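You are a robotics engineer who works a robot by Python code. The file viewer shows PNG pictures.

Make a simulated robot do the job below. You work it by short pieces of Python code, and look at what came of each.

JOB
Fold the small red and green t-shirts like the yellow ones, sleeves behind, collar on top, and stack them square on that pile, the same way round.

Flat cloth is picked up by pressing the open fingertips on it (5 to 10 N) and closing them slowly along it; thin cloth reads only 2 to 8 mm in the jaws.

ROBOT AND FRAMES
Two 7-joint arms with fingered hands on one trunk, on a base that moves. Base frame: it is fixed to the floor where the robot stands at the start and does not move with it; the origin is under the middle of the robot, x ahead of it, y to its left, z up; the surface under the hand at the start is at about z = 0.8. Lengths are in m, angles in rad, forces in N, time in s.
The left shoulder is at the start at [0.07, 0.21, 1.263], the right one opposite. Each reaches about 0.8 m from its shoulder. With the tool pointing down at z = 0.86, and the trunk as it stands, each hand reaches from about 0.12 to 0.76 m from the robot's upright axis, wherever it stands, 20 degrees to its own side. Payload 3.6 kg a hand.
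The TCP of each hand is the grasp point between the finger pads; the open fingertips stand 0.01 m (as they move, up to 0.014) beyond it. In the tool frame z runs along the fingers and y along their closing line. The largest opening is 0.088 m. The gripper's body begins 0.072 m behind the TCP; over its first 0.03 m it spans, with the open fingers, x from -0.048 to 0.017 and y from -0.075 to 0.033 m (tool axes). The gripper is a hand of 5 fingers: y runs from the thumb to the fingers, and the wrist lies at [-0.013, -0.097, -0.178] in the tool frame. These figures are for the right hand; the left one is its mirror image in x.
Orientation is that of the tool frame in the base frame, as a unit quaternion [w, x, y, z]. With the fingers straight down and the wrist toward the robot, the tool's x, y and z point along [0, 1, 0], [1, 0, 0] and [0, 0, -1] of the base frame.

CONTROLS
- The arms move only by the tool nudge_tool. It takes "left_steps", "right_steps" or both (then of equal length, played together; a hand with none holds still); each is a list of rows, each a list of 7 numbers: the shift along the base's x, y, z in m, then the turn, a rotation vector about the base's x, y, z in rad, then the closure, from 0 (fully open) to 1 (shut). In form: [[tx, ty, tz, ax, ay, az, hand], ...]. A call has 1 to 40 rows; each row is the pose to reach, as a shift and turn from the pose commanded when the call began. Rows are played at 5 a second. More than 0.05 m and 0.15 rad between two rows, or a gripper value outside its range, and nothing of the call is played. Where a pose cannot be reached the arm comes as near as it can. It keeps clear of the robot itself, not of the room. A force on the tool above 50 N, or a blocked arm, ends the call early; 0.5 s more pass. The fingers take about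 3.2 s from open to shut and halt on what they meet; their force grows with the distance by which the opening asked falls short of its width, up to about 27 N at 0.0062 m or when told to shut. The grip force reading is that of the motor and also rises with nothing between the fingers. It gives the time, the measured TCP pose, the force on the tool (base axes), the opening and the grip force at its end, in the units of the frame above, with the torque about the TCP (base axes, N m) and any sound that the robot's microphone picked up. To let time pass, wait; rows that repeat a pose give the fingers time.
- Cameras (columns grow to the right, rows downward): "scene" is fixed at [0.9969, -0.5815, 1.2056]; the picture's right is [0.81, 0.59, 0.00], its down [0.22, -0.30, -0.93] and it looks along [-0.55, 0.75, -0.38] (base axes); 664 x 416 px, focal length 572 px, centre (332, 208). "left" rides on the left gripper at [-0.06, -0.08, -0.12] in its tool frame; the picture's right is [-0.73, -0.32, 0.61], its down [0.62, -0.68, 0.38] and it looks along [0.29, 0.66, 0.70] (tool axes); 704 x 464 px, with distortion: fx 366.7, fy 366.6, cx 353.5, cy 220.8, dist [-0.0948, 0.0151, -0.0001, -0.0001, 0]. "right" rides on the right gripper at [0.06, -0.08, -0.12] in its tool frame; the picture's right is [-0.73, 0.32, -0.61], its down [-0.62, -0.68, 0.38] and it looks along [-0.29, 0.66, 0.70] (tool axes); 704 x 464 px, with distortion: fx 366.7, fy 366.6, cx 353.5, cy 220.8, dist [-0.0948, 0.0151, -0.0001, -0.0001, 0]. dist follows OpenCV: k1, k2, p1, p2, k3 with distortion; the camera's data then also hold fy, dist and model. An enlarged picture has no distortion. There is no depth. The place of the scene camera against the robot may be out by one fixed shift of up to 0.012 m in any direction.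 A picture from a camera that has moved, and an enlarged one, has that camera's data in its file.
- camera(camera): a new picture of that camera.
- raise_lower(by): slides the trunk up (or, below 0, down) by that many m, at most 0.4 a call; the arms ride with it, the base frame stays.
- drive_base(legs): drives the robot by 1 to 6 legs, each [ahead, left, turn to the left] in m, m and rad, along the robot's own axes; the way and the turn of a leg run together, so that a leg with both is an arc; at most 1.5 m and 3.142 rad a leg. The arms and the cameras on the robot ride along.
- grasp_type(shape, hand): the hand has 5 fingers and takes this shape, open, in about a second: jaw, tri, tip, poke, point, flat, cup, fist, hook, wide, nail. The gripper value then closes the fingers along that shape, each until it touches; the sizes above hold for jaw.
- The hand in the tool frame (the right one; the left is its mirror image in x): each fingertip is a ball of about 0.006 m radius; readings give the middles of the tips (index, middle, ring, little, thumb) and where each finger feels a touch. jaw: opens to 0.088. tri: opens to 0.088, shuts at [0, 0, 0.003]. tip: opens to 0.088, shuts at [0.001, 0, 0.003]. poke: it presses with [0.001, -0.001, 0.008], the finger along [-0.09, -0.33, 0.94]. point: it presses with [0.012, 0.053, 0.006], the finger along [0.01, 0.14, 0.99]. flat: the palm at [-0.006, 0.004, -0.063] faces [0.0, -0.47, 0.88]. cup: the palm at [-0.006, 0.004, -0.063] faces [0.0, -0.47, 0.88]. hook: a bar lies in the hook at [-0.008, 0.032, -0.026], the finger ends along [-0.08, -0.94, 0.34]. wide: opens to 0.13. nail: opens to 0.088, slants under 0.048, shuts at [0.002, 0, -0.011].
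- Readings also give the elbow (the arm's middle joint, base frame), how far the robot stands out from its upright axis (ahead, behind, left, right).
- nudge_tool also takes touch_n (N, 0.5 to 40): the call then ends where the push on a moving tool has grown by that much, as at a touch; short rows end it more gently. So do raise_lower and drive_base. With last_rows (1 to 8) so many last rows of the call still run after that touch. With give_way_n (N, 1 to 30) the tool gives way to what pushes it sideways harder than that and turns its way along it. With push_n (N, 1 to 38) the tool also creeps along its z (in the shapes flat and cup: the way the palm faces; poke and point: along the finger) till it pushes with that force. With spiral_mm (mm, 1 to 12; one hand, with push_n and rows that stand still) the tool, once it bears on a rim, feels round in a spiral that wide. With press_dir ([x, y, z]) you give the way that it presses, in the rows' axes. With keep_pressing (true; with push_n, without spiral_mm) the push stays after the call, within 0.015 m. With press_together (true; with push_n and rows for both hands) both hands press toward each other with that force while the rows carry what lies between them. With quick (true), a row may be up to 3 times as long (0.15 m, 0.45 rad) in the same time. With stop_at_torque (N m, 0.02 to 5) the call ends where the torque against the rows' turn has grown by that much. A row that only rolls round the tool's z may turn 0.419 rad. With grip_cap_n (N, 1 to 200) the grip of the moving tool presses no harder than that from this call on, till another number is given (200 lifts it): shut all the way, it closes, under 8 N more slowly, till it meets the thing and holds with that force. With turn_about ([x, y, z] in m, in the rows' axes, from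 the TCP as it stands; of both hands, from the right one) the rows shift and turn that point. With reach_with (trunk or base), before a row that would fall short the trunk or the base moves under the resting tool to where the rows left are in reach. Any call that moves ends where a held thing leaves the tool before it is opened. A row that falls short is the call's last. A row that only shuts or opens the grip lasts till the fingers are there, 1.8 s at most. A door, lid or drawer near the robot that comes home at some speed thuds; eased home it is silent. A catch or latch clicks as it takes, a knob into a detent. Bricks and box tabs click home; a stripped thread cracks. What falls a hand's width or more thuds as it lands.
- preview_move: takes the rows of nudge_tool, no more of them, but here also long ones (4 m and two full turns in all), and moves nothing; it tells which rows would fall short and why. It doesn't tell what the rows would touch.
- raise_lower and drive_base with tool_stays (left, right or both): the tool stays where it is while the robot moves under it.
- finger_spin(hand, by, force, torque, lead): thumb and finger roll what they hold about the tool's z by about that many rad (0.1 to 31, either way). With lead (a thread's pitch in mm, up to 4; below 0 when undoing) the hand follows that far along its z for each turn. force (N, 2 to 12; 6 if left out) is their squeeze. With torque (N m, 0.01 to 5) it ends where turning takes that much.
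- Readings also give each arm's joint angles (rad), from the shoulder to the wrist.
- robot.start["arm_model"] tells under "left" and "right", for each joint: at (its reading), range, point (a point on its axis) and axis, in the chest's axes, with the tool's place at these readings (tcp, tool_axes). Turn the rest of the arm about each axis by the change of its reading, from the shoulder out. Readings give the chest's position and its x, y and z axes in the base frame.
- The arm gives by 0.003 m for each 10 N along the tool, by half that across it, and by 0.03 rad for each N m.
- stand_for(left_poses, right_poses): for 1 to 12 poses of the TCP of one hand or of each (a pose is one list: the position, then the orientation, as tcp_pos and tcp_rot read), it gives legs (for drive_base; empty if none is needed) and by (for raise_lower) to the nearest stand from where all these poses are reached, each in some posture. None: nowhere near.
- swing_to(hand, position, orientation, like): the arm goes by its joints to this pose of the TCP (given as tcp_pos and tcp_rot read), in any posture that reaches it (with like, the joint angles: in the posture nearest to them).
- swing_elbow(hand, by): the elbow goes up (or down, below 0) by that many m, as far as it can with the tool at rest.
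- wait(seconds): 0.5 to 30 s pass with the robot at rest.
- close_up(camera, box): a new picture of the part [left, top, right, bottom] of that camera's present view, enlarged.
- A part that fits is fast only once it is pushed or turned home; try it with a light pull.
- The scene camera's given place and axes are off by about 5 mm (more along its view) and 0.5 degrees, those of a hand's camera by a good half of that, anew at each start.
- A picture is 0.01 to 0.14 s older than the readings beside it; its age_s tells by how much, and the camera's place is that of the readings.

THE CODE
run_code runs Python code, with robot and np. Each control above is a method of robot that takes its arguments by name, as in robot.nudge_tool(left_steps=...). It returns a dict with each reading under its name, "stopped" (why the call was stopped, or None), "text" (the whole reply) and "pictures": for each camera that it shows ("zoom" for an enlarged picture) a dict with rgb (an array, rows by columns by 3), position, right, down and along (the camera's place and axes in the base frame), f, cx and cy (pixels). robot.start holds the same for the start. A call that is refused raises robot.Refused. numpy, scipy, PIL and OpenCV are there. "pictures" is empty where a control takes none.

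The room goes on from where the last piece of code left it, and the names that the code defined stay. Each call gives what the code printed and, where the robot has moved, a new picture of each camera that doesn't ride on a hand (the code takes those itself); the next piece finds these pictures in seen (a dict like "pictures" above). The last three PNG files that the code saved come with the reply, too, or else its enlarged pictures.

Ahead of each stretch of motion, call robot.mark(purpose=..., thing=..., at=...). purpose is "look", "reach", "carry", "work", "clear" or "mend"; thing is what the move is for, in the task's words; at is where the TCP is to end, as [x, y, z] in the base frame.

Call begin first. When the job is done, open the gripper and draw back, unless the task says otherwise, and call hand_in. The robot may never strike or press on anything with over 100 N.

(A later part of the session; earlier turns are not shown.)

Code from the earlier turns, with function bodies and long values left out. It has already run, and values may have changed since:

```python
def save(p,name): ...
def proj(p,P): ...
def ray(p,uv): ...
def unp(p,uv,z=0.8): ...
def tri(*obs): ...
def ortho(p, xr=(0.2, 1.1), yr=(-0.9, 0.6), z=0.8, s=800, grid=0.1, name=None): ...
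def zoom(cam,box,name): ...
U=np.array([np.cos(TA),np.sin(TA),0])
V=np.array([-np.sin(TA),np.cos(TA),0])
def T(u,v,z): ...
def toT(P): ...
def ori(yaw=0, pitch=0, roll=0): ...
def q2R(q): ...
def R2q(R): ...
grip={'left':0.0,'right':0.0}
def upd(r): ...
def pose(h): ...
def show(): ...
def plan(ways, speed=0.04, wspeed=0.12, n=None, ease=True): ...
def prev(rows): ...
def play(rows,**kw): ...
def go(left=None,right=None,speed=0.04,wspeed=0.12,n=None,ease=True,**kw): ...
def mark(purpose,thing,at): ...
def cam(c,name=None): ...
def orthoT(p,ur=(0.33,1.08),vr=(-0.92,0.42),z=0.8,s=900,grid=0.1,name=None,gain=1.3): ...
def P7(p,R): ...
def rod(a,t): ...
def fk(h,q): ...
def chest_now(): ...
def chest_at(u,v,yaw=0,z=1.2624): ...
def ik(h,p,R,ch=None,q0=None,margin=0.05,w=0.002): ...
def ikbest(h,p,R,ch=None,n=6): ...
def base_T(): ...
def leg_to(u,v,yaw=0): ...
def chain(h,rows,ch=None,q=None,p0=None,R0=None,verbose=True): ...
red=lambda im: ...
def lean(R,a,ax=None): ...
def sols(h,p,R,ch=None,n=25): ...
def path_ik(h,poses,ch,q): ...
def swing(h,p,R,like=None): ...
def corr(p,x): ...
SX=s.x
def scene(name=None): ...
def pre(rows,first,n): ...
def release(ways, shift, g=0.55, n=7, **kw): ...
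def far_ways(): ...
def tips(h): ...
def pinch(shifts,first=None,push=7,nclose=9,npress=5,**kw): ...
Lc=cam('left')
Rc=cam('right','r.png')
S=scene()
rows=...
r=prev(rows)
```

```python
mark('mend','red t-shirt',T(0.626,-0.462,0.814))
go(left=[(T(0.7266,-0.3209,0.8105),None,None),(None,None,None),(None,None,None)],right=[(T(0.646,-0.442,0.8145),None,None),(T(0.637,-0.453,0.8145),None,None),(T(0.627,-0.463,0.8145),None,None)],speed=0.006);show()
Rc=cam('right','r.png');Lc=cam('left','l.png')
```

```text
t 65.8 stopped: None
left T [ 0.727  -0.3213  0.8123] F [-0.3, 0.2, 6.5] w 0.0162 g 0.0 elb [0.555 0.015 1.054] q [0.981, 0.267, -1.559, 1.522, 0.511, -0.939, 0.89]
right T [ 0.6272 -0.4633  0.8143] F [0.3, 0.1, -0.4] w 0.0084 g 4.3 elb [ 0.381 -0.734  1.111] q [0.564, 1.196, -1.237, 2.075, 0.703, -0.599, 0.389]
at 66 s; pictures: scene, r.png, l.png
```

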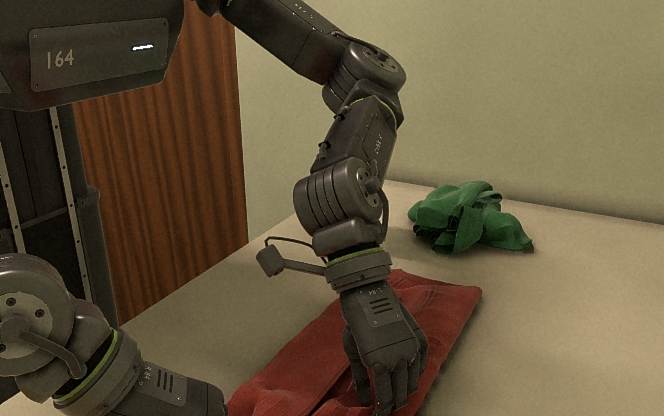

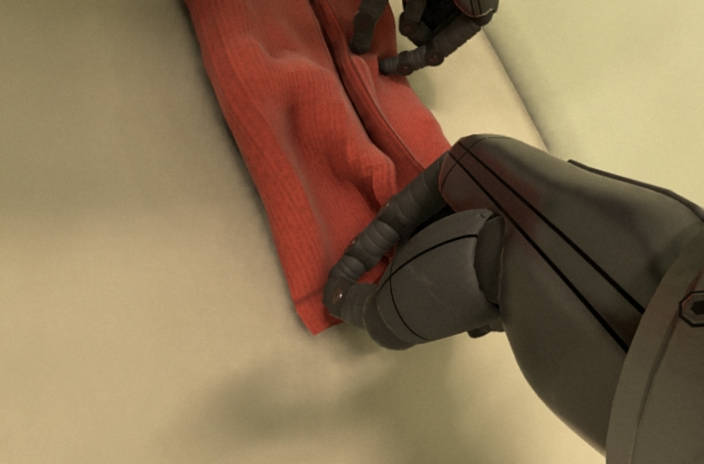

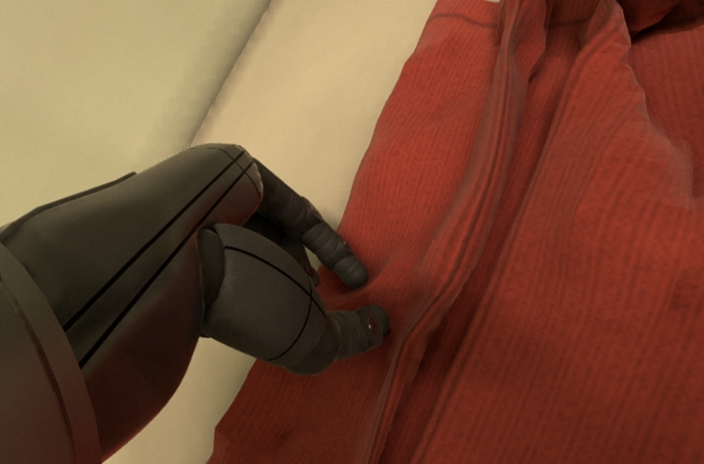

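```python
RLh=lean(ori(-15),-25,U);RRh=lean(ori(10),20,U)
print(RLh.apply([0,0,-1])@V,RRh.apply([0,0,-1])@V)
wl=[(T(0.727,-0.325,0.84),None,0.6),(T(0.75,-0.40,0.865),RLh,0.55)]
wr=[(T(0.625,-0.465,0.84),None,0.8),(T(0.605,-0.46,0.865),RRh,0.55)]
rows=plan({'left':wl,'right':wr},speed=0.03)
r=prev(rows)
if 'every row' in r['text']:
    mark('reach','red t-shirt',T(0.61,-0.455,0.81))
    play(rows);show();Rc=cam('right','r.png');Lc=cam('left','l.png')
    orthoT(Rc,z=0.808,ur=(0.53,0.85),vr=(-0.53,-0.2),s=2500,name='or.png',grid=0.02,gain=1.6)
```

```text
0.4226182617406996 -0.34202014332566877
every row is in reach
left fingertips at the last pose, as now bent (base frame): [[0.81, -0.288, 0.861], [0.795, -0.261, 0.896], [0.795, -0.245, 0.897], [0.793, -0.235, 0.898], [0.786, -0.284, 0.859]]
right fingertips at the last pose, as now bent (base frame): [[0.671, -0.362, 0.864], [0.668, -0.389, 0.903], [0.669, -0.404, 0.904], [0.672, -0.413, 0.906], [0.663, -0.366, 0.864]]
t 68.3 stopped: None
left T [ 0.7494 -0.3991  0.8618] F [0.1, -0.4, 0.3] w 0.0378 g 0.1 elb [ 0.539 -0.022  1.025] q [0.852, 0.145, -1.337, 1.457, 0.326, -0.876, 1.304]
right T [ 0.6059 -0.4596  0.8642] F [1.2, -0.1, -0.3] w 0.0381 g 0.1 elb [ 0.34  -0.752  1.141] q [0.293, 1.354, -1.004, 2.278, 0.374, -0.555, 1.272]
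at 68 s; pictures: scene, r.png, l.png, or.png
```

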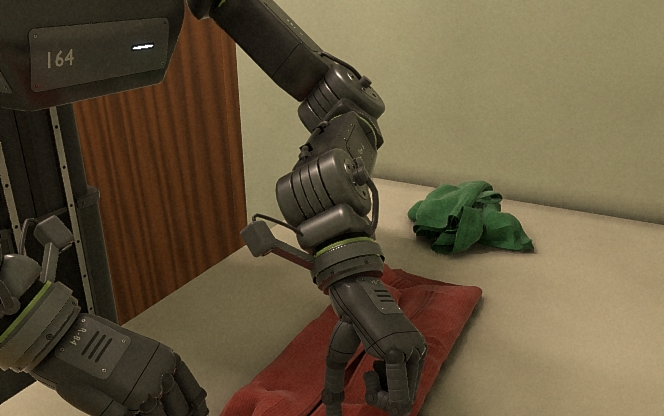

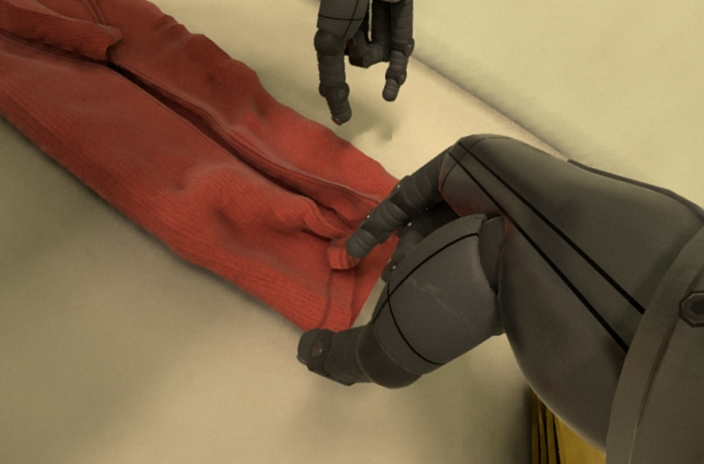

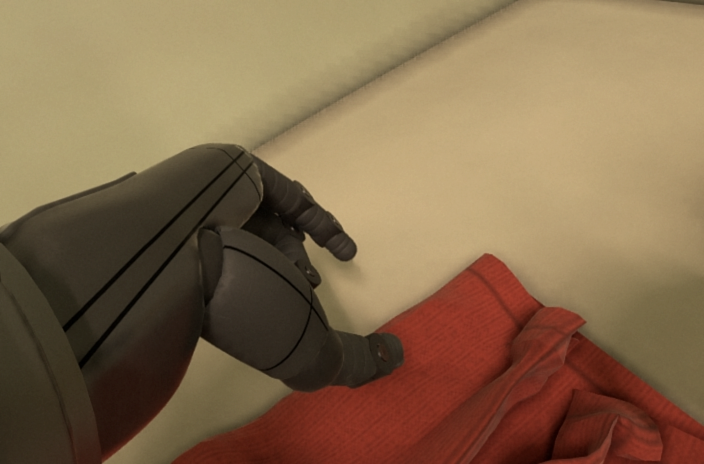

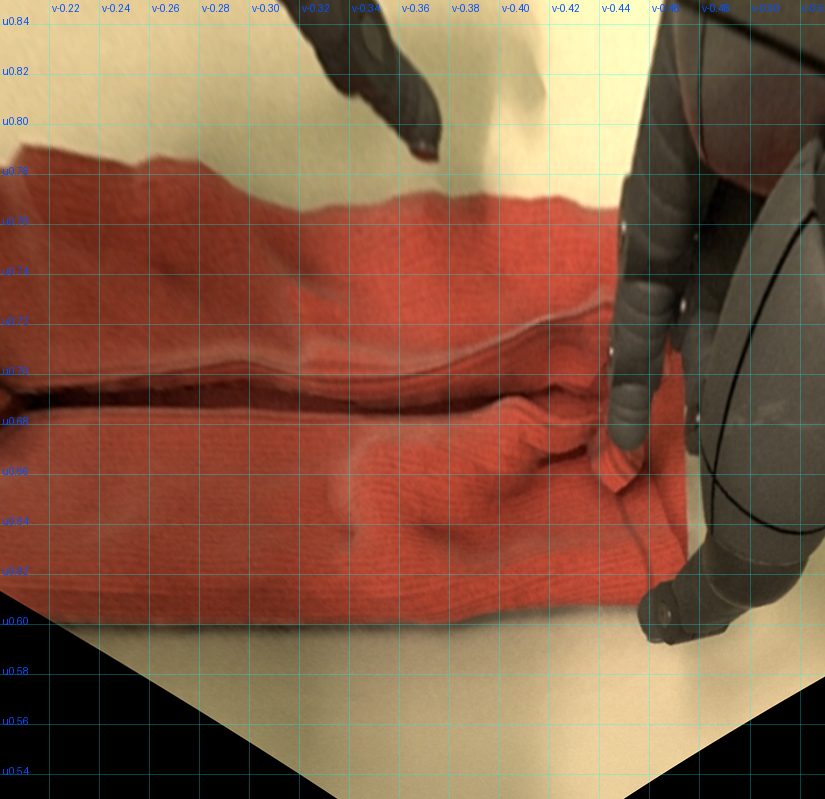

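```python
RLh=ori(-12,0,-25);RRh=ori(8,0,20)
wl=[(T(0.748,-0.452,0.828),RLh,0.66)]
wr=[(T(0.622,-0.455,0.828),RRh,0.66)]
rows=plan({'left':wl,'right':wr},speed=0.025)
r=prev(rows)
if 'every row' in r['text']:
    mark('reach','red t-shirt',T(0.622,-0.455,0.81))
    play(rows);show();print(tips('left'),tips('right'));Rc=cam('right','r.png');Lc=cam('left','l.png')
    print(toT(unp(Lc,[(0,0)],0.806)))
    orthoT(Lc,z=0.806,ur=(0.6,0.85),vr=(-0.53,-0.35),s=2500,name='ol.png',grid=0.02,gain=1.6)
```

```text
every row is in reach
left fingertips at the last pose, as now bent (base frame): [[0.832, -0.341, 0.825], [0.804, -0.314, 0.861], [0.803, -0.298, 0.862], [0.802, -0.288, 0.863], [0.78, -0.337, 0.826]]
right fingertips at the last pose, as now bent (base frame): [[0.706, -0.351, 0.825], [0.684, -0.38, 0.864], [0.685, -0.395, 0.864], [0.687, -0.406, 0.867], [0.656, -0.366, 0.826]]
t 69.7 stopped: None
left T [ 0.7486 -0.4519  0.8285] F [-0.2, -0.4, 0.5] w 0.0261 g 0.0 elb [ 0.543 -0.086  1.037] q [0.899, -0.065, -1.412, 1.14, 0.428, -0.805, 1.34]
right T [ 0.6215 -0.455   0.8281] F [1.1, 0.3, -0.1] w 0.0291 g 0.1 elb [ 0.357 -0.739  1.112] q [0.374, 1.239, -1.094, 2.142, 0.433, -0.567, 1.215]
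[[ 0.7692 -0.4578  0.8248]
 [ 0.7503 -0.4279  0.8616]
 [ 0.7515 -0.412   0.8625]
 [ 0.7523 -0.4012  0.8618]
 [ 0.7278 -0.4499  0.8263]] [[ 0.6407 -0.451   0.825 ]
 [ 0.6212 -0.4754  0.8629]
 [ 0.6211 -0.4917  0.8647]
 [ 0.6214 -0.5028  0.8665]
 [ 0.6004 -0.4572  0.827 ]]
[[4.0296 0.3507 0.806 ]]
at 70 s; pictures: scene, r.png, l.png, ol.png
```

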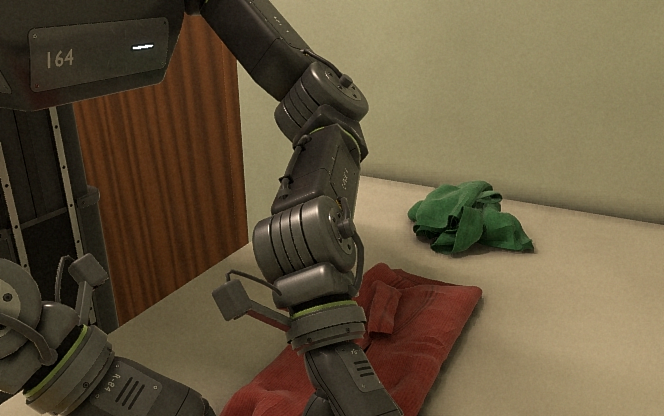

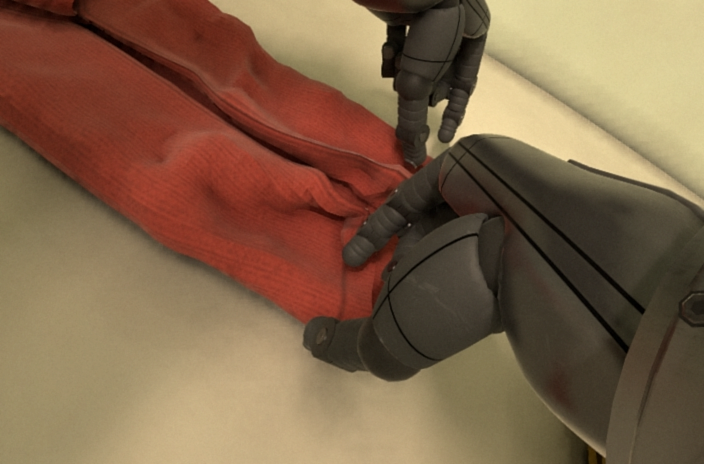

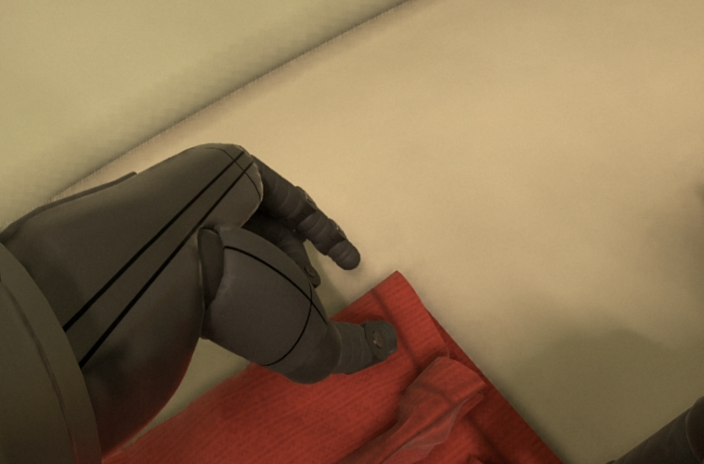

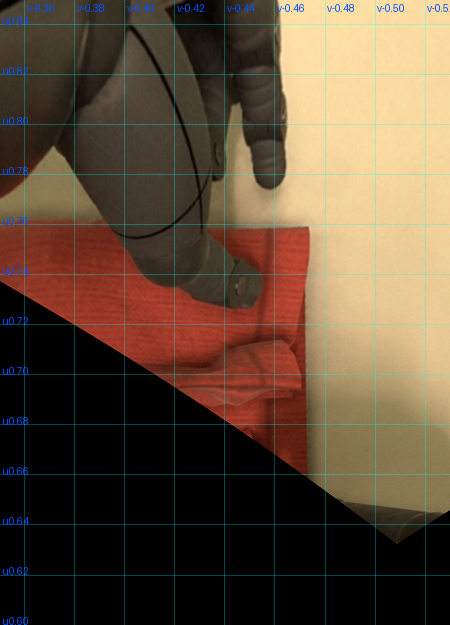

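```python
mark('work','red t-shirt',T(0.635,-0.454,0.81))
r=pinch({'left':T(-0.011,0.002,0),'right':T(0.011,0.001,0)},first={'left':T(-0.006,-0.002,-0.015),'right':T(0.002,0,-0.015)},press_dir=[0,0,-1],nclose=8)
show();print(tips('left'),tips('right'));Rc=cam('right','r.png');Lc=cam('left','l.png')
```

```text
t 73.1 stopped: None
left T [ 0.731  -0.452   0.8097] F [1.4, 0.7, 8.6] w 0.0054 g 26.6 elb [ 0.532 -0.086  1.023] q [0.841, -0.063, -1.417, 1.15, 0.356, -0.794, 1.372]
right T [ 0.6341 -0.4538  0.8101] F [-0.3, -1.2, 7.6] w 0.0093 g 26.9 elb [ 0.364 -0.731  1.096] q [0.387, 1.178, -1.108, 2.049, 0.45, -0.538, 1.171]
[[ 0.7351 -0.4552  0.8091]
 [ 0.7345 -0.4249  0.8509]
 [ 0.7352 -0.41    0.8504]
 [ 0.737  -0.3995  0.8494]
 [ 0.7254 -0.4535  0.8098]] [[ 0.6386 -0.451   0.8096]
 [ 0.6354 -0.4772  0.8537]
 [ 0.6359 -0.4923  0.8547]
 [ 0.6364 -0.5037  0.8548]
 [ 0.6274 -0.4543  0.8101]]
at 73 s; pictures: scene, r.png, l.png
```

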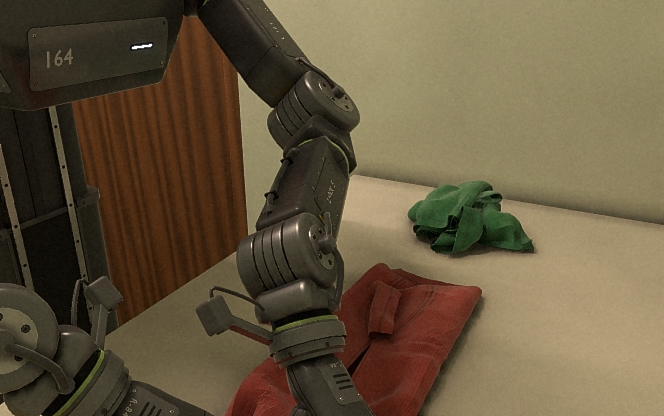

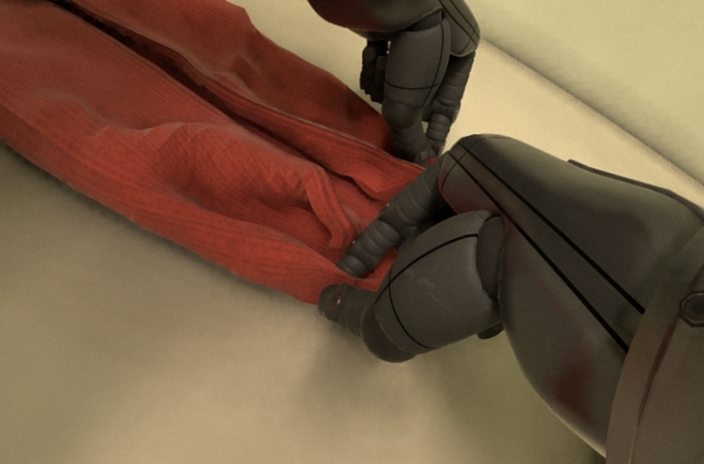

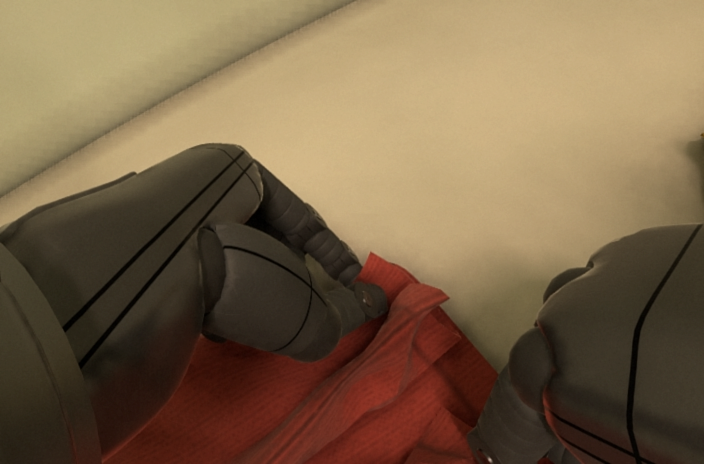

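```python
RL=pose('left')[1];RR=pose('right')[1]
pp=[(-0.41,0.875,3),(-0.335,0.955,7),(-0.255,0.99,11),(-0.17,0.965,15),(-0.10,0.897,18),(-0.066,0.852,20)]
wl=[(T(0.738,v,z),lean(RL,-a*0.6,U),1) for v,z,a in pp];wr=[(T(0.633,v,z),lean(RR,-a*0.6,U),1) for v,z,a in pp]
rows=plan({'left':wl,'right':wr},speed=0.025);print(len(rows['left']))
r=prev(rows)
if 'every row' in r['text']:
    mark('work','red t-shirt',wl[-1][0]);r=play(rows);show()
    Lc=cam('left','l.png');Rc=cam('right','r.png');S=scene();orthoT(S,z=0.815,vr=(-0.5,0.2),ur=(0.45,0.95),s=1400,name='os.png',grid=0.05)
```

```text
25
every row is in reach
left fingertips at the last pose, as now bent (base frame): [[0.743, 0.04, 0.849], [0.738, 0.078, 0.884], [0.737, 0.093, 0.88], [0.737, 0.104, 0.878], [0.733, 0.041, 0.85]]
right fingertips at the last pose, as now bent (base frame): [[0.64, 0.03, 0.848], [0.639, 0.014, 0.897], [0.641, -0.001, 0.901], [0.643, -0.011, 0.903], [0.629, 0.026, 0.849]]
t 79.5 stopped: None
left T [ 0.7375 -0.0651  0.8488] F [-0.4, -0.8, 0.4] w 0.0036 g 27.1 elb [0.435 0.214 1.103] q [0.791, 1.045, -1.323, 1.679, 1.59, -0.314, 0.304]
right T [ 0.6332 -0.066   0.8496] F [1.0, 0.1, 0.0] w 0.0042 g 26.6 elb [ 0.57  -0.404  1.085] q [1.121, -0.087, -1.791, 1.583, 0.473, -1.354, 1.787]
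at 80 s; pictures: scene, l.png, r.png, os.png
```

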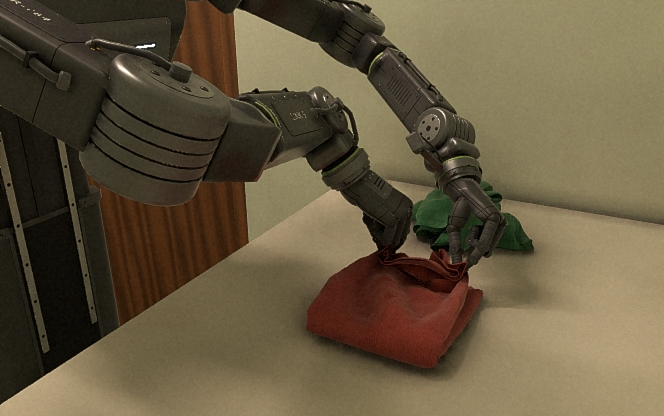

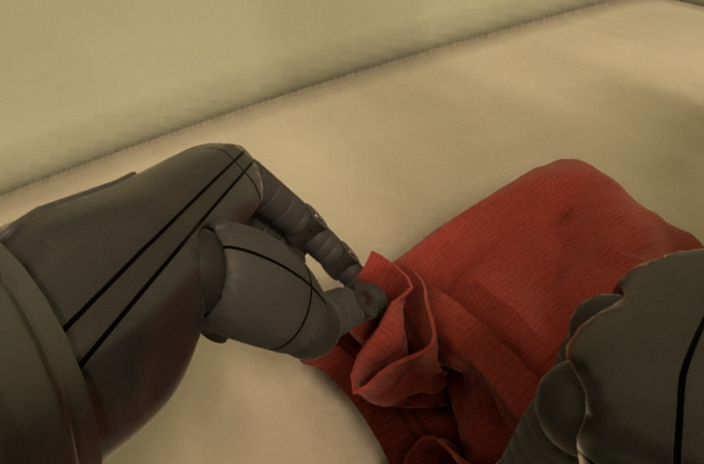

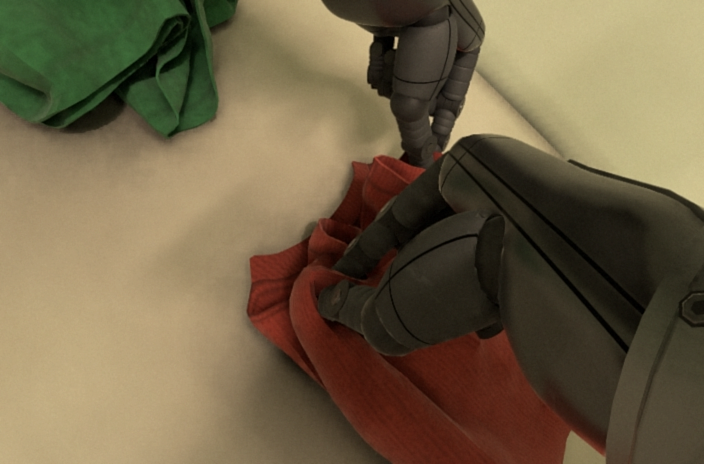

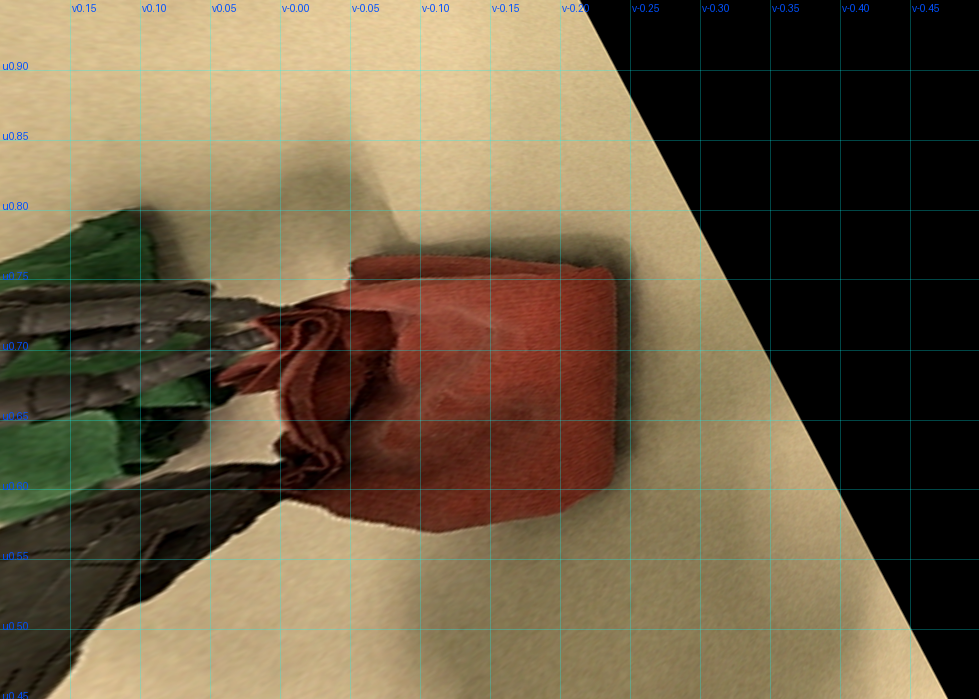

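```python
RL=pose('left')[1];RR=pose('right')[1]
wl=[(T(0.744,-0.066,0.836),lean(RL,-8,U),1)];wr=[(T(0.627,-0.068,0.836),lean(RR,-25,U),1)]
rows=plan({'left':wl,'right':wr},speed=0.012,wspeed=0.1);r=prev(rows)
if 'every row' in r['text']:
    mark('work','red t-shirt',wl[-1][0]);play(rows);show()
    zoom('scene',[290,220,510,380],'z1.png');Lc=cam('left','l.png');Rc=cam('right','r.png')
```

```text
right hand would fall short: row 7 (row 7: joint 2, 6 at its end (1 is at the shoulder); short by 0.002 m and 0.052 rad; no clear posture reaches the last pose from here; it does with the base 0.0 m ahead and 0.1 to the left; it does with the tool turned by [0.122, 0.209, -0.07] rad about the base axes; with reach_with the robot looks for a place from which the rows are in reach)
left fingertips at the last pose, as now bent (base frame): [[0.75, 0.04, 0.837], [0.744, 0.083, 0.866], [0.743, 0.097, 0.86], [0.743, 0.107, 0.856], [0.74, 0.041, 0.837]]
right fingertips at the last pose, as now bent (base frame): [[0.636, 0.026, 0.833], [0.63, 0.032, 0.884], [0.632, 0.02, 0.894], [0.634, 0.012, 0.901], [0.624, 0.023, 0.835]]
at 80 s; pictures: scene
```

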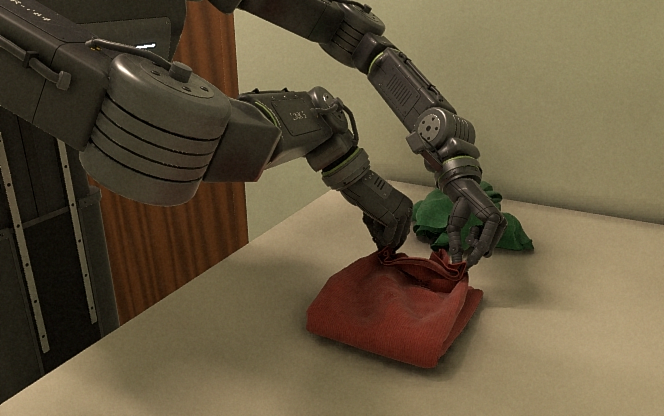

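```python
wl=[(T(0.744,-0.066,0.836),lean(RL,-8,U),1)];wr=[(T(0.627,-0.068,0.836),lean(RR,-17,U),1)]
rows=plan({'left':wl,'right':wr},speed=0.012,wspeed=0.1);r=prev(rows)
if 'every row' in r['text']:
    mark('work','red t-shirt',wl[-1][0]);play(rows);show()
    rows=release({'left':[(T(0.752,-0.055,0.86),None,0.65),(T(0.75,-0.07,0.91),ori(-15,0,-20),0.5)],'right':[(T(0.62,-0.07,0.86),None,0.7),(T(0.60,-0.15,0.92),ori(15,0,10),0.5)]},{'left':T(0.008,0.002,0.002),'right':T(-0.008,0.0,0.002)},g=0.7,n=5,speed=0.025)
    r=prev(rows)
    if 'every row' in r['text']:
        mark('clear','red t-shirt',T(0.60,-0.15,0.92));play(rows);show()
    zoom('scene',[290,220,510,380],'z1.png');Lc=cam('left','l.png');Rc=cam('right','r.png')
```

```text
every row is in reach
left fingertips at the last pose, as now bent (base frame): [[0.75, 0.04, 0.837], [0.744, 0.083, 0.866], [0.743, 0.097, 0.86], [0.743, 0.107, 0.856], [0.74, 0.041, 0.837]]
right fingertips at the last pose, as now bent (base frame): [[0.636, 0.026, 0.833], [0.631, 0.025, 0.885], [0.633, 0.012, 0.893], [0.635, 0.003, 0.899], [0.624, 0.023, 0.835]]
t 81.1 stopped: None
left T [ 0.7443 -0.0667  0.8367] F [-0.2, -0.3, 0.4] w 0.0036 g 27.4 elb [0.424 0.2   1.067] q [0.588, 0.965, -1.087, 1.543, 2.033, -0.372, -0.183]
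right T [ 0.6271 -0.0686  0.8356] F [0.2, 0.1, 0.2] w 0.0042 g 27.2 elb [ 0.568 -0.334  1.134] q [1.297, -0.332, -2.007, 1.365, 0.798, -1.424, 1.77]
every row is in reach
left fingertips at the last pose, as now bent (base frame): [[0.756, 0.038, 0.908], [0.753, 0.064, 0.953], [0.753, 0.08, 0.954], [0.753, 0.09, 0.954], [0.746, 0.038, 0.91]]
right fingertips at the last pose, as now bent (base frame): [[0.62, -0.057, 0.918], [0.619, -0.075, 0.967], [0.623, -0.09, 0.97], [0.627, -0.1, 0.973], [0.609, -0.062, 0.919]]
t 84.1 stopped: None
left T [ 0.7504 -0.0692  0.9098] F [0.0, -0.4, 0.2] w 0.0429 g 0.0 elb [0.46  0.215 1.141] q [1.065, 1.052, -1.412, 1.862, 1.098, -0.658, 0.766]
right T [ 0.5992 -0.1494  0.9203] F [0.6, 0.6, -0.1] w 0.0435 g 0.1 elb [ 0.607 -0.473  1.205] q [1.553, 0.129, -2.011, 2.11, 0.609, -1.264, 2.061]
(416, 664, 3)
at 84 s; pictures: scene, z1.png, l.png, r.png
```

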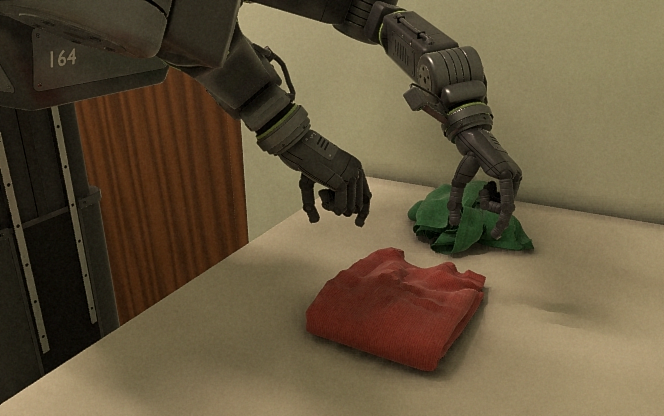

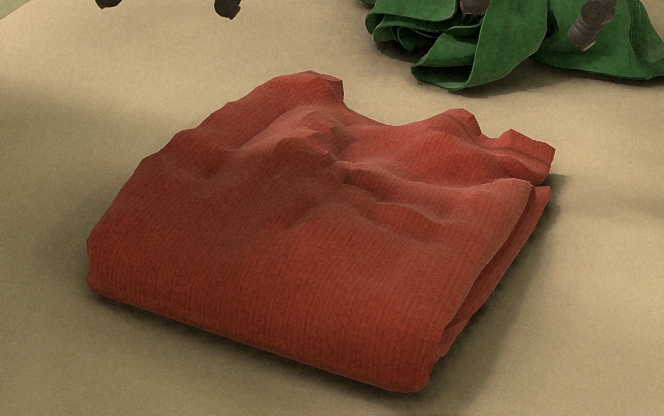

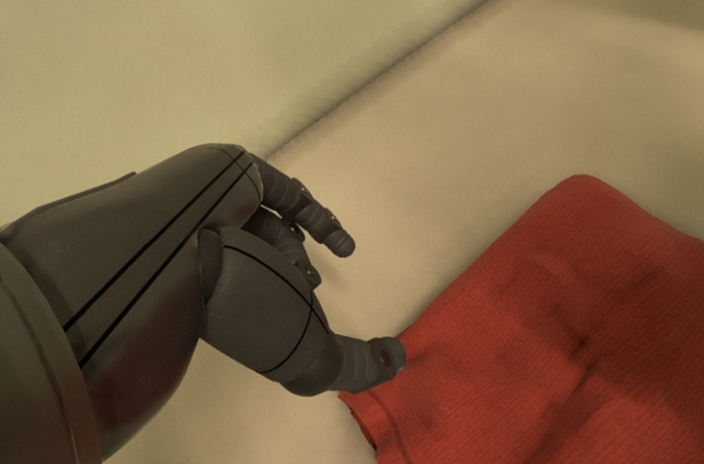

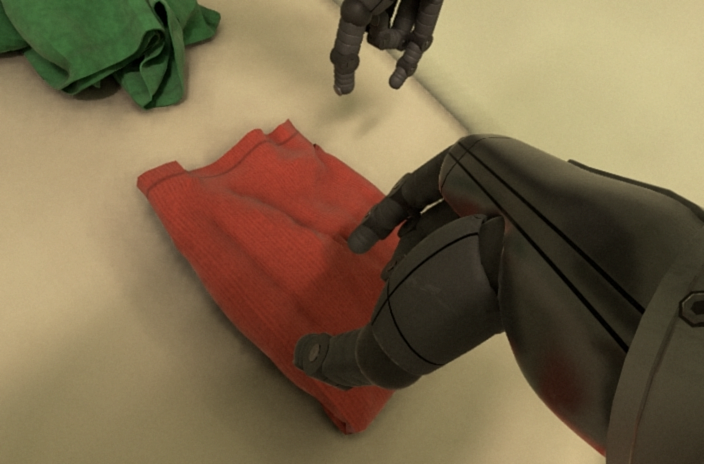

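```python
S=scene()
zs=corr(zoom('scene',[340,230,510,330],'z1.png'),SX);zr=zoom('right',[120,100,340,240],'z2.png')
for a,b in (((485,277),(289,121)),((403,251),(177,161)),((391,248),(137,180)),((469,270),(259,129))):
    X,e=tri((S,a),(Rc,b));print(toT(X),np.round(e,4))
X,e=tri((S,(485,277)),(Lc,(338,396)));print(toT(X),e)
print(toT(unp(S,[(307,328),(432,371)],0.806)),toT(unp(Rc,[(350,433)],0.81)),toT(unp(Lc,[(580,175)],0.822)),toT(unp(S,[(486,288)],0.812)))
orthoT(Rc,z=0.82,ur=(0.53,0.85),vr=(-0.3,0.05),s=2200,name='or.png',grid=0.02,gain=1.6);
```

```text
(416, 664, 3)
(461, 704, 3)
[ 0.7591 -0.0198  0.8175] [0.001 0.001]
[ 0.6382 -0.0135  0.8274] [0.0003 0.0003]
[ 0.6133 -0.0062  0.8209] [0.0035 0.0035]
[ 0.7321 -0.009   0.8138] [0.0042 0.0042]
[ 0.7588 -0.019   0.8176] [np.float64(0.0007217832141185623), np.float64(0.0007217832141186912)]
[[ 0.5975 -0.2213  0.806 ]
 [ 0.7565 -0.229   0.806 ]] [[ 0.5973 -0.227   0.81  ]] [[ 0.7599 -0.2408  0.822 ]] [[ 0.7659 -0.0372  0.812 ]]
at 84 s; pictures: z1.png, z2.png, or.png
```

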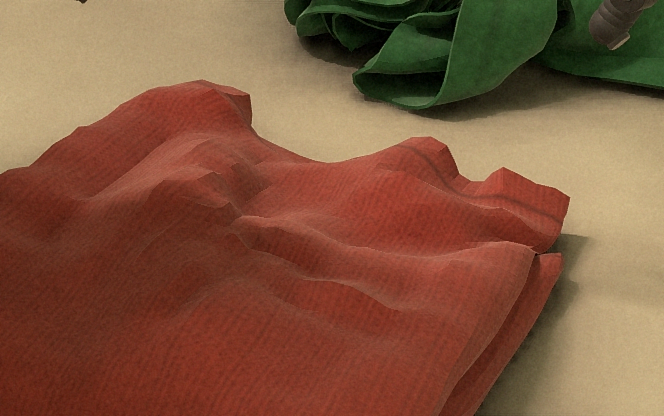

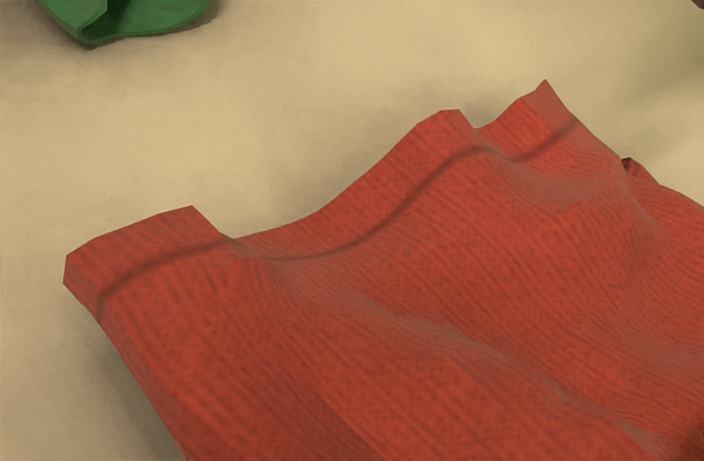

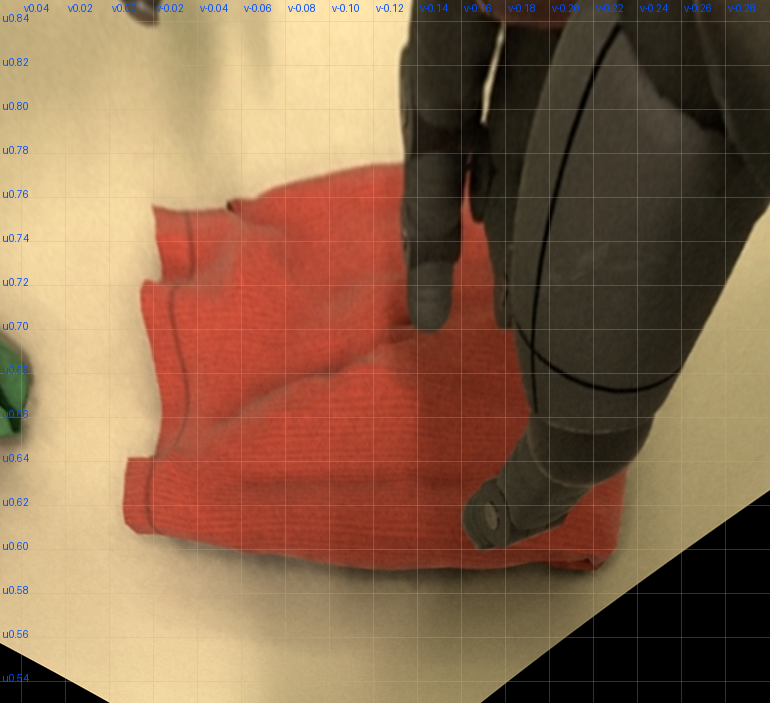

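```python
mark('reach','red t-shirt',T(0.68,-0.15,0.82))
upd(robot.grasp_type(shape='jaw',hand='right'));grip['right']=0
rows=plan({'left':[(T(0.70,0.0,0.97),ori(-30,0,-10),0.3),(T(0.60,0.06,1.0),ori(-50),0.0)],'right':[(T(0.64,-0.15,0.89),ori(5,0,5),0),(T(0.68,-0.15,0.838),ori(0),0)]},speed=0.035)
r=prev(rows)
if 'every row' in r['text']:
    play(rows);show()
    r=play({'right':np.array([[0,0,-0.006,0,0,0,0],[0,0,-0.012,0,0,0,0]]+[[0,0,-0.014,0,0,0,0]]*5)},push_n=3.5);show();print(tips('right'))
    zs0=corr(zoom('scene',[290,220,510,380],'z1.png'),SX);Lc=cam('left','l.png');Rc=cam('right','r.png')
```

```text
every row is in reach
left fingertips at the last pose, as now bent (base frame): [[0.606, 0.129, 0.997], [0.587, 0.155, 1.039], [0.594, 0.167, 1.047], [0.6, 0.174, 1.052], [0.564, 0.166, 0.998]]
right fingertips at the last pose, as now bent (base frame): [[0.743, -0.037, 0.836], [0.74, -0.051, 0.834], [0.74, -0.066, 0.837], [0.741, -0.08, 0.85], [0.646, -0.056, 0.836]]
t 87.4 stopped: None
left T [0.6001 0.0601 1.0003] F [0.4, -0.4, 0.1] w 0.0822 g 0.1 elb [0.29  0.271 1.236] q [1.157, 1.721, -1.354, 2.271, 1.759, -0.78, -0.442]
right T [ 0.6804 -0.1498  0.8373] F [0.8, 0.0, 0.2] w 0.0834 g 0.1 elb [ 0.597 -0.426  1.147] q [1.363, -0.023, -2.039, 1.614, 0.654, -1.316, 1.977]
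t 89.4 stopped: None
left T [0.5995 0.0598 0.9998] F [0.3, -0.2, 0.0] w 0.0822 g 0.1 elb [0.29  0.271 1.236] q [1.155, 1.721, -1.356, 2.272, 1.758, -0.778, -0.438]
right T [ 0.6805 -0.1497  0.8228] F [0.3, 0.1, 1.6] w 0.0834 g 0.0 elb [ 0.594 -0.422  1.137] q [1.33, -0.037, -2.054, 1.574, 0.63, -1.306, 1.974]
[[ 0.729  -0.1441  0.8207]
 [ 0.7305 -0.1577  0.819 ]
 [ 0.7304 -0.1729  0.823 ]
 [ 0.7278 -0.1856  0.8383]
 [ 0.63   -0.1498  0.8215]]
(416, 664, 3)
at 90 s; pictures: scene, z1.png, l.png, r.png
```

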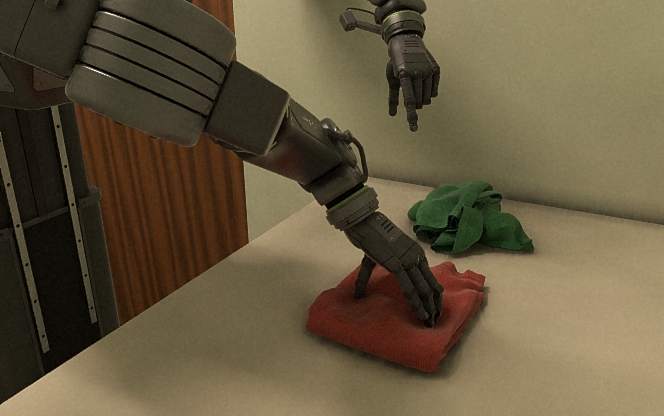

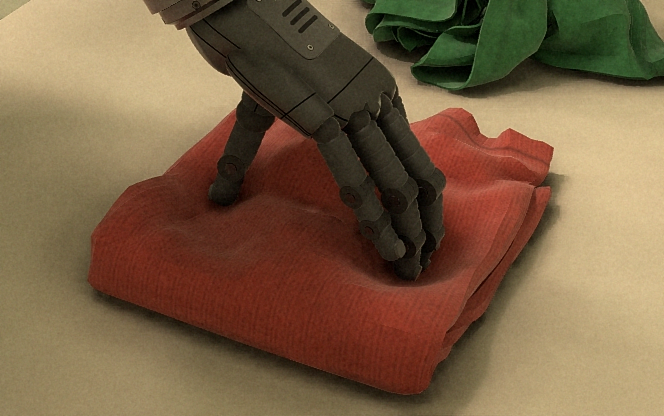

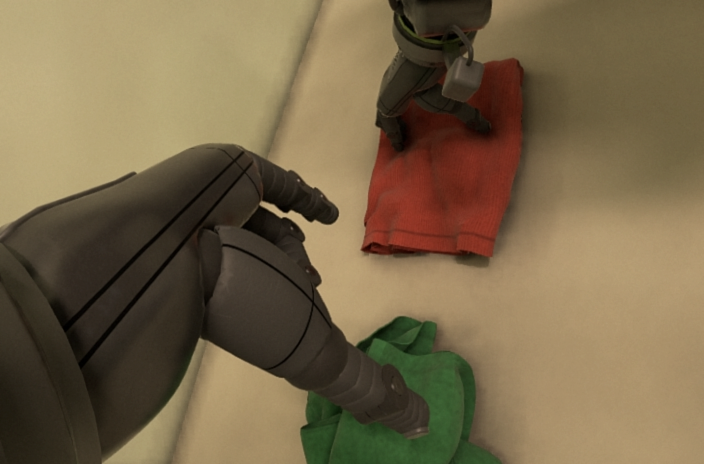

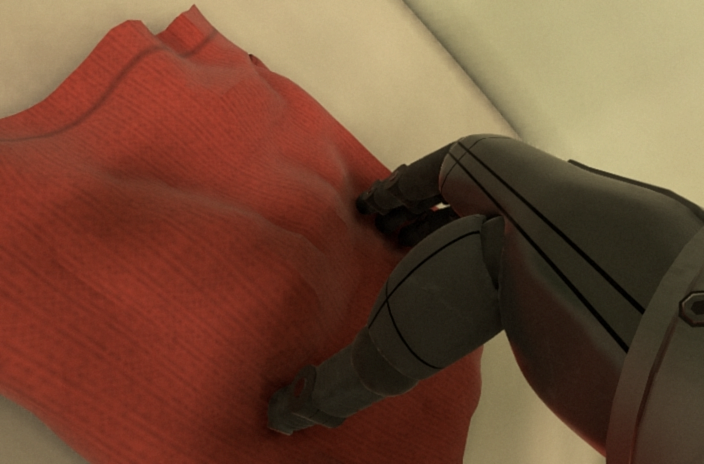

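```python
zl0=zoom('left',[340,150,540,280],'z0.png')
mark('work','red t-shirt',T(0.68,-0.175,0.823))
go(right=[(T(0.6805,-0.175,0.823),None,0)],speed=0.008);show()
zs1=corr(zoom('scene',[290,220,510,380],'z1.png'),SX);zl=zoom('left',[340,150,540,280],'z2.png')
```

```text
(461, 704, 3)
t 93.6 stopped: None
left T [0.5995 0.06   0.9997] F [0.3, -0.3, 0.1] w 0.0822 g 0.1 elb [0.29  0.271 1.236] q [1.155, 1.723, -1.356, 2.272, 1.758, -0.778, -0.44]
right T [ 0.6799 -0.1748  0.8224] F [0.3, 1.4, 0.9] w 0.0831 g 0.0 elb [ 0.596 -0.446  1.139] q [1.34, 0.04, -2.065, 1.656, 0.597, -1.307, 1.988]
(416, 664, 3)
(461, 704, 3)
at 94 s; pictures: scene, z0.png, z1.png, z2.png
```

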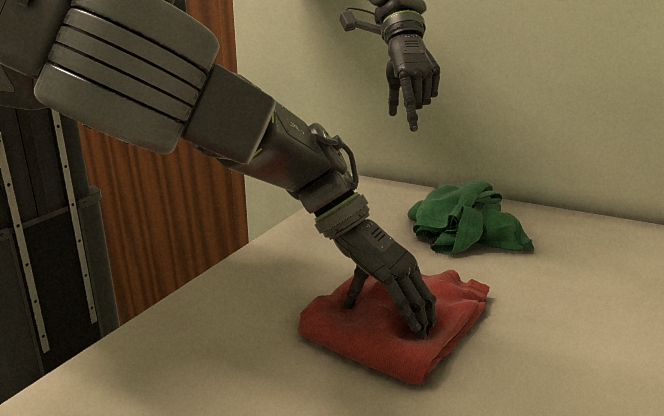

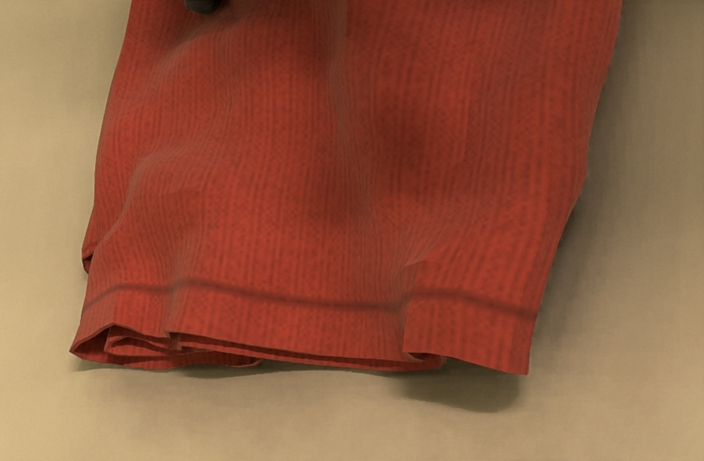

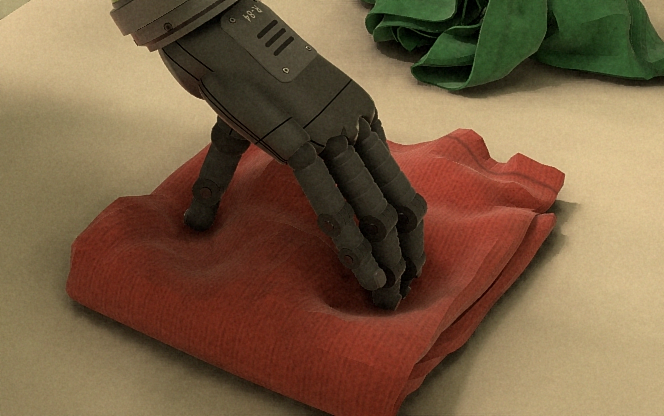

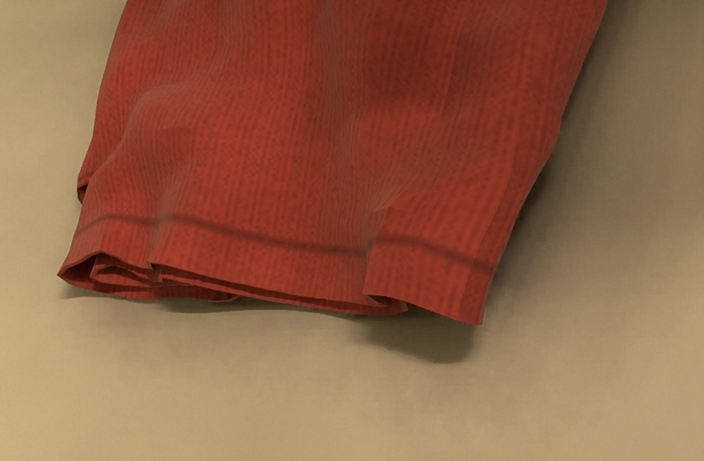

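```python
Rc=cam('right','r.png')
for a,b in (((564,176),(57,276)),((555,214),(78,196))):
    X,e=tri((zs1,a),(zl,b));print(toT(X),np.round(e,4))
for z in (0.805,0.812,0.82): print(z,toT(unp(zl,[(57,276),(150,265),(240,298),(400,312),(483,322),(78,196)],z)))
orthoT(zl,z=0.815,ur=(0.57,0.8),vr=(-0.13,0.0),s=4000,name='ol.png',grid=0.02,gain=1.6);
```

```text
[ 0.7714 -0.0458  0.8182] [0.0003 0.0003]
[ 0.7747 -0.0776  0.8139] [0.0008 0.0008]
0.805 [[ 0.7828 -0.0515  0.805 ]
 [ 0.7435 -0.0542  0.805 ]
 [ 0.7066 -0.0417  0.805 ]
 [ 0.6534 -0.0364  0.805 ]
 [ 0.6294 -0.0332  0.805 ]
 [ 0.7816 -0.0825  0.805 ]]
0.812 [[ 0.7766 -0.0485  0.812 ]
 [ 0.7382 -0.0511  0.812 ]
 [ 0.702  -0.0389  0.812 ]
 [ 0.6501 -0.0337  0.812 ]
 [ 0.6266 -0.0306  0.812 ]
 [ 0.7754 -0.0788  0.812 ]]
0.82 [[ 0.7694 -0.0451  0.82  ]
 [ 0.732  -0.0476  0.82  ]
 [ 0.6968 -0.0357  0.82  ]
 [ 0.6462 -0.0307  0.82  ]
 [ 0.6234 -0.0276  0.82  ]
 [ 0.7683 -0.0746  0.82  ]]
at 96 s; pictures: r.png, ol.png
```

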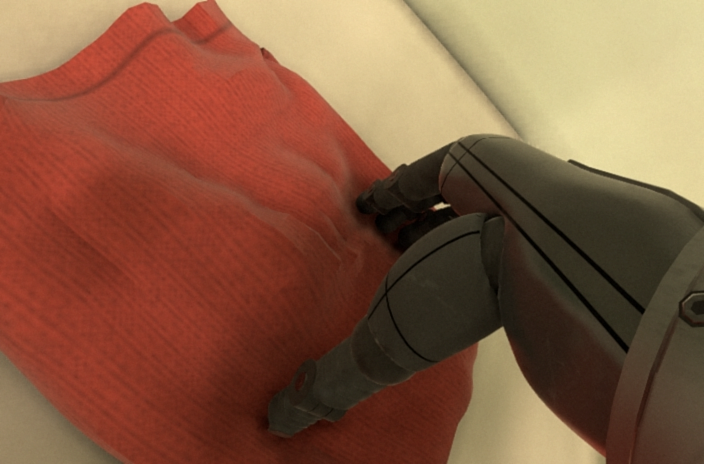

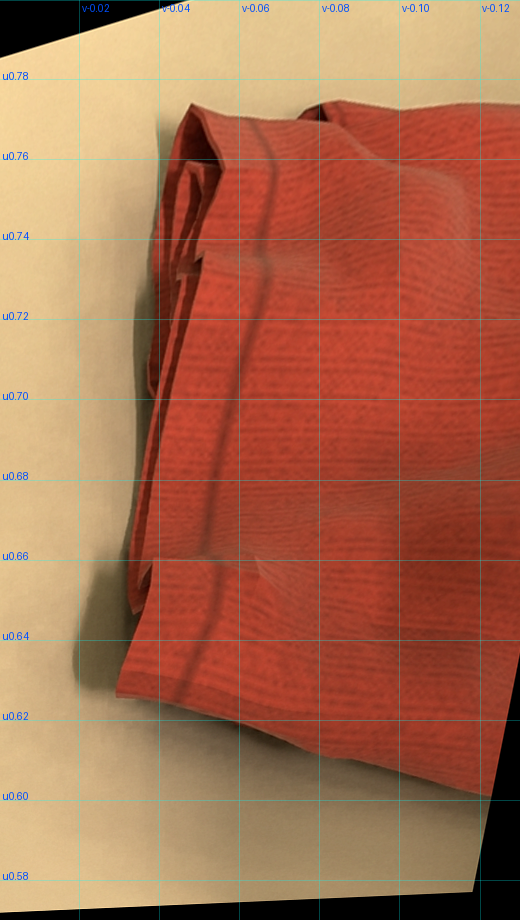

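```python
mark('mend','red t-shirt',T(0.637,-0.041,0.81))
RLh=ori(-12,0,-25);RRh=ori(0,0,20)
go(left=[(T(0.68,0.02,0.95),ori(-30,0,-12),0.3),(T(0.74,-0.02,0.90),ori(-20,0,-20),0.6)],right=[(T(0.678,-0.17,0.85),ori(0),0),(T(0.65,-0.13,0.87),ori(0,0,10),0)],speed=0.035)
upd(robot.grasp_type(shape='tip',hand='right'));grip['right']=0
rows=plan({'left':[(T(0.752,-0.05,0.86),RLh,0.64),(T(0.753,-0.056,0.836),RLh,0.64)],'right':[(T(0.638,-0.06,0.865),RRh,0.4),(T(0.636,-0.041,0.838),RRh,0.64)]},speed=0.02)
r=prev(rows)
if 'every row' in r['text']:
    play(rows);show();print(tips('left'),tips('right'));Rc=cam('right','r.png');Lc=cam('left','l.png')
```

```text
every row is in reach
left fingertips at the last pose, as now bent (base frame): [[0.777, 0.052, 0.833], [0.751, 0.078, 0.869], [0.749, 0.094, 0.869], [0.749, 0.106, 0.87], [0.729, 0.056, 0.834]]
right fingertips at the last pose, as now bent (base frame): [[0.684, 0.061, 0.836], [0.635, 0.032, 0.869], [0.633, 0.017, 0.871], [0.635, 0.006, 0.872], [0.586, 0.046, 0.837]]
t 100.9 stopped: None
left T [ 0.7528 -0.0553  0.8364] F [0.3, -0.5, 0.1] w 0.0321 g 0.0 elb [0.458 0.206 1.114] q [0.944, 1.007, -1.471, 1.677, 1.133, -0.419, 0.71]
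right T [ 0.6361 -0.0408  0.8382] F [1.8, 0.1, -0.2] w 0.0333 g 1.6 elb [ 0.549 -0.405  1.048] q [0.974, -0.084, -1.73, 1.538, 0.257, -1.293, 1.96]
[[ 0.774  -0.0615  0.8326]
 [ 0.754  -0.0322  0.8691]
 [ 0.7545 -0.016   0.8692]
 [ 0.7557 -0.0041  0.8709]
 [ 0.7299 -0.0514  0.8344]] [[ 0.6581 -0.0391  0.8357]
 [ 0.6331 -0.0606  0.8729]
 [ 0.6297 -0.0764  0.8738]
 [ 0.6292 -0.0882  0.8758]
 [ 0.6122 -0.0403  0.8358]]
at 101 s; pictures: scene, r.png, l.png
```

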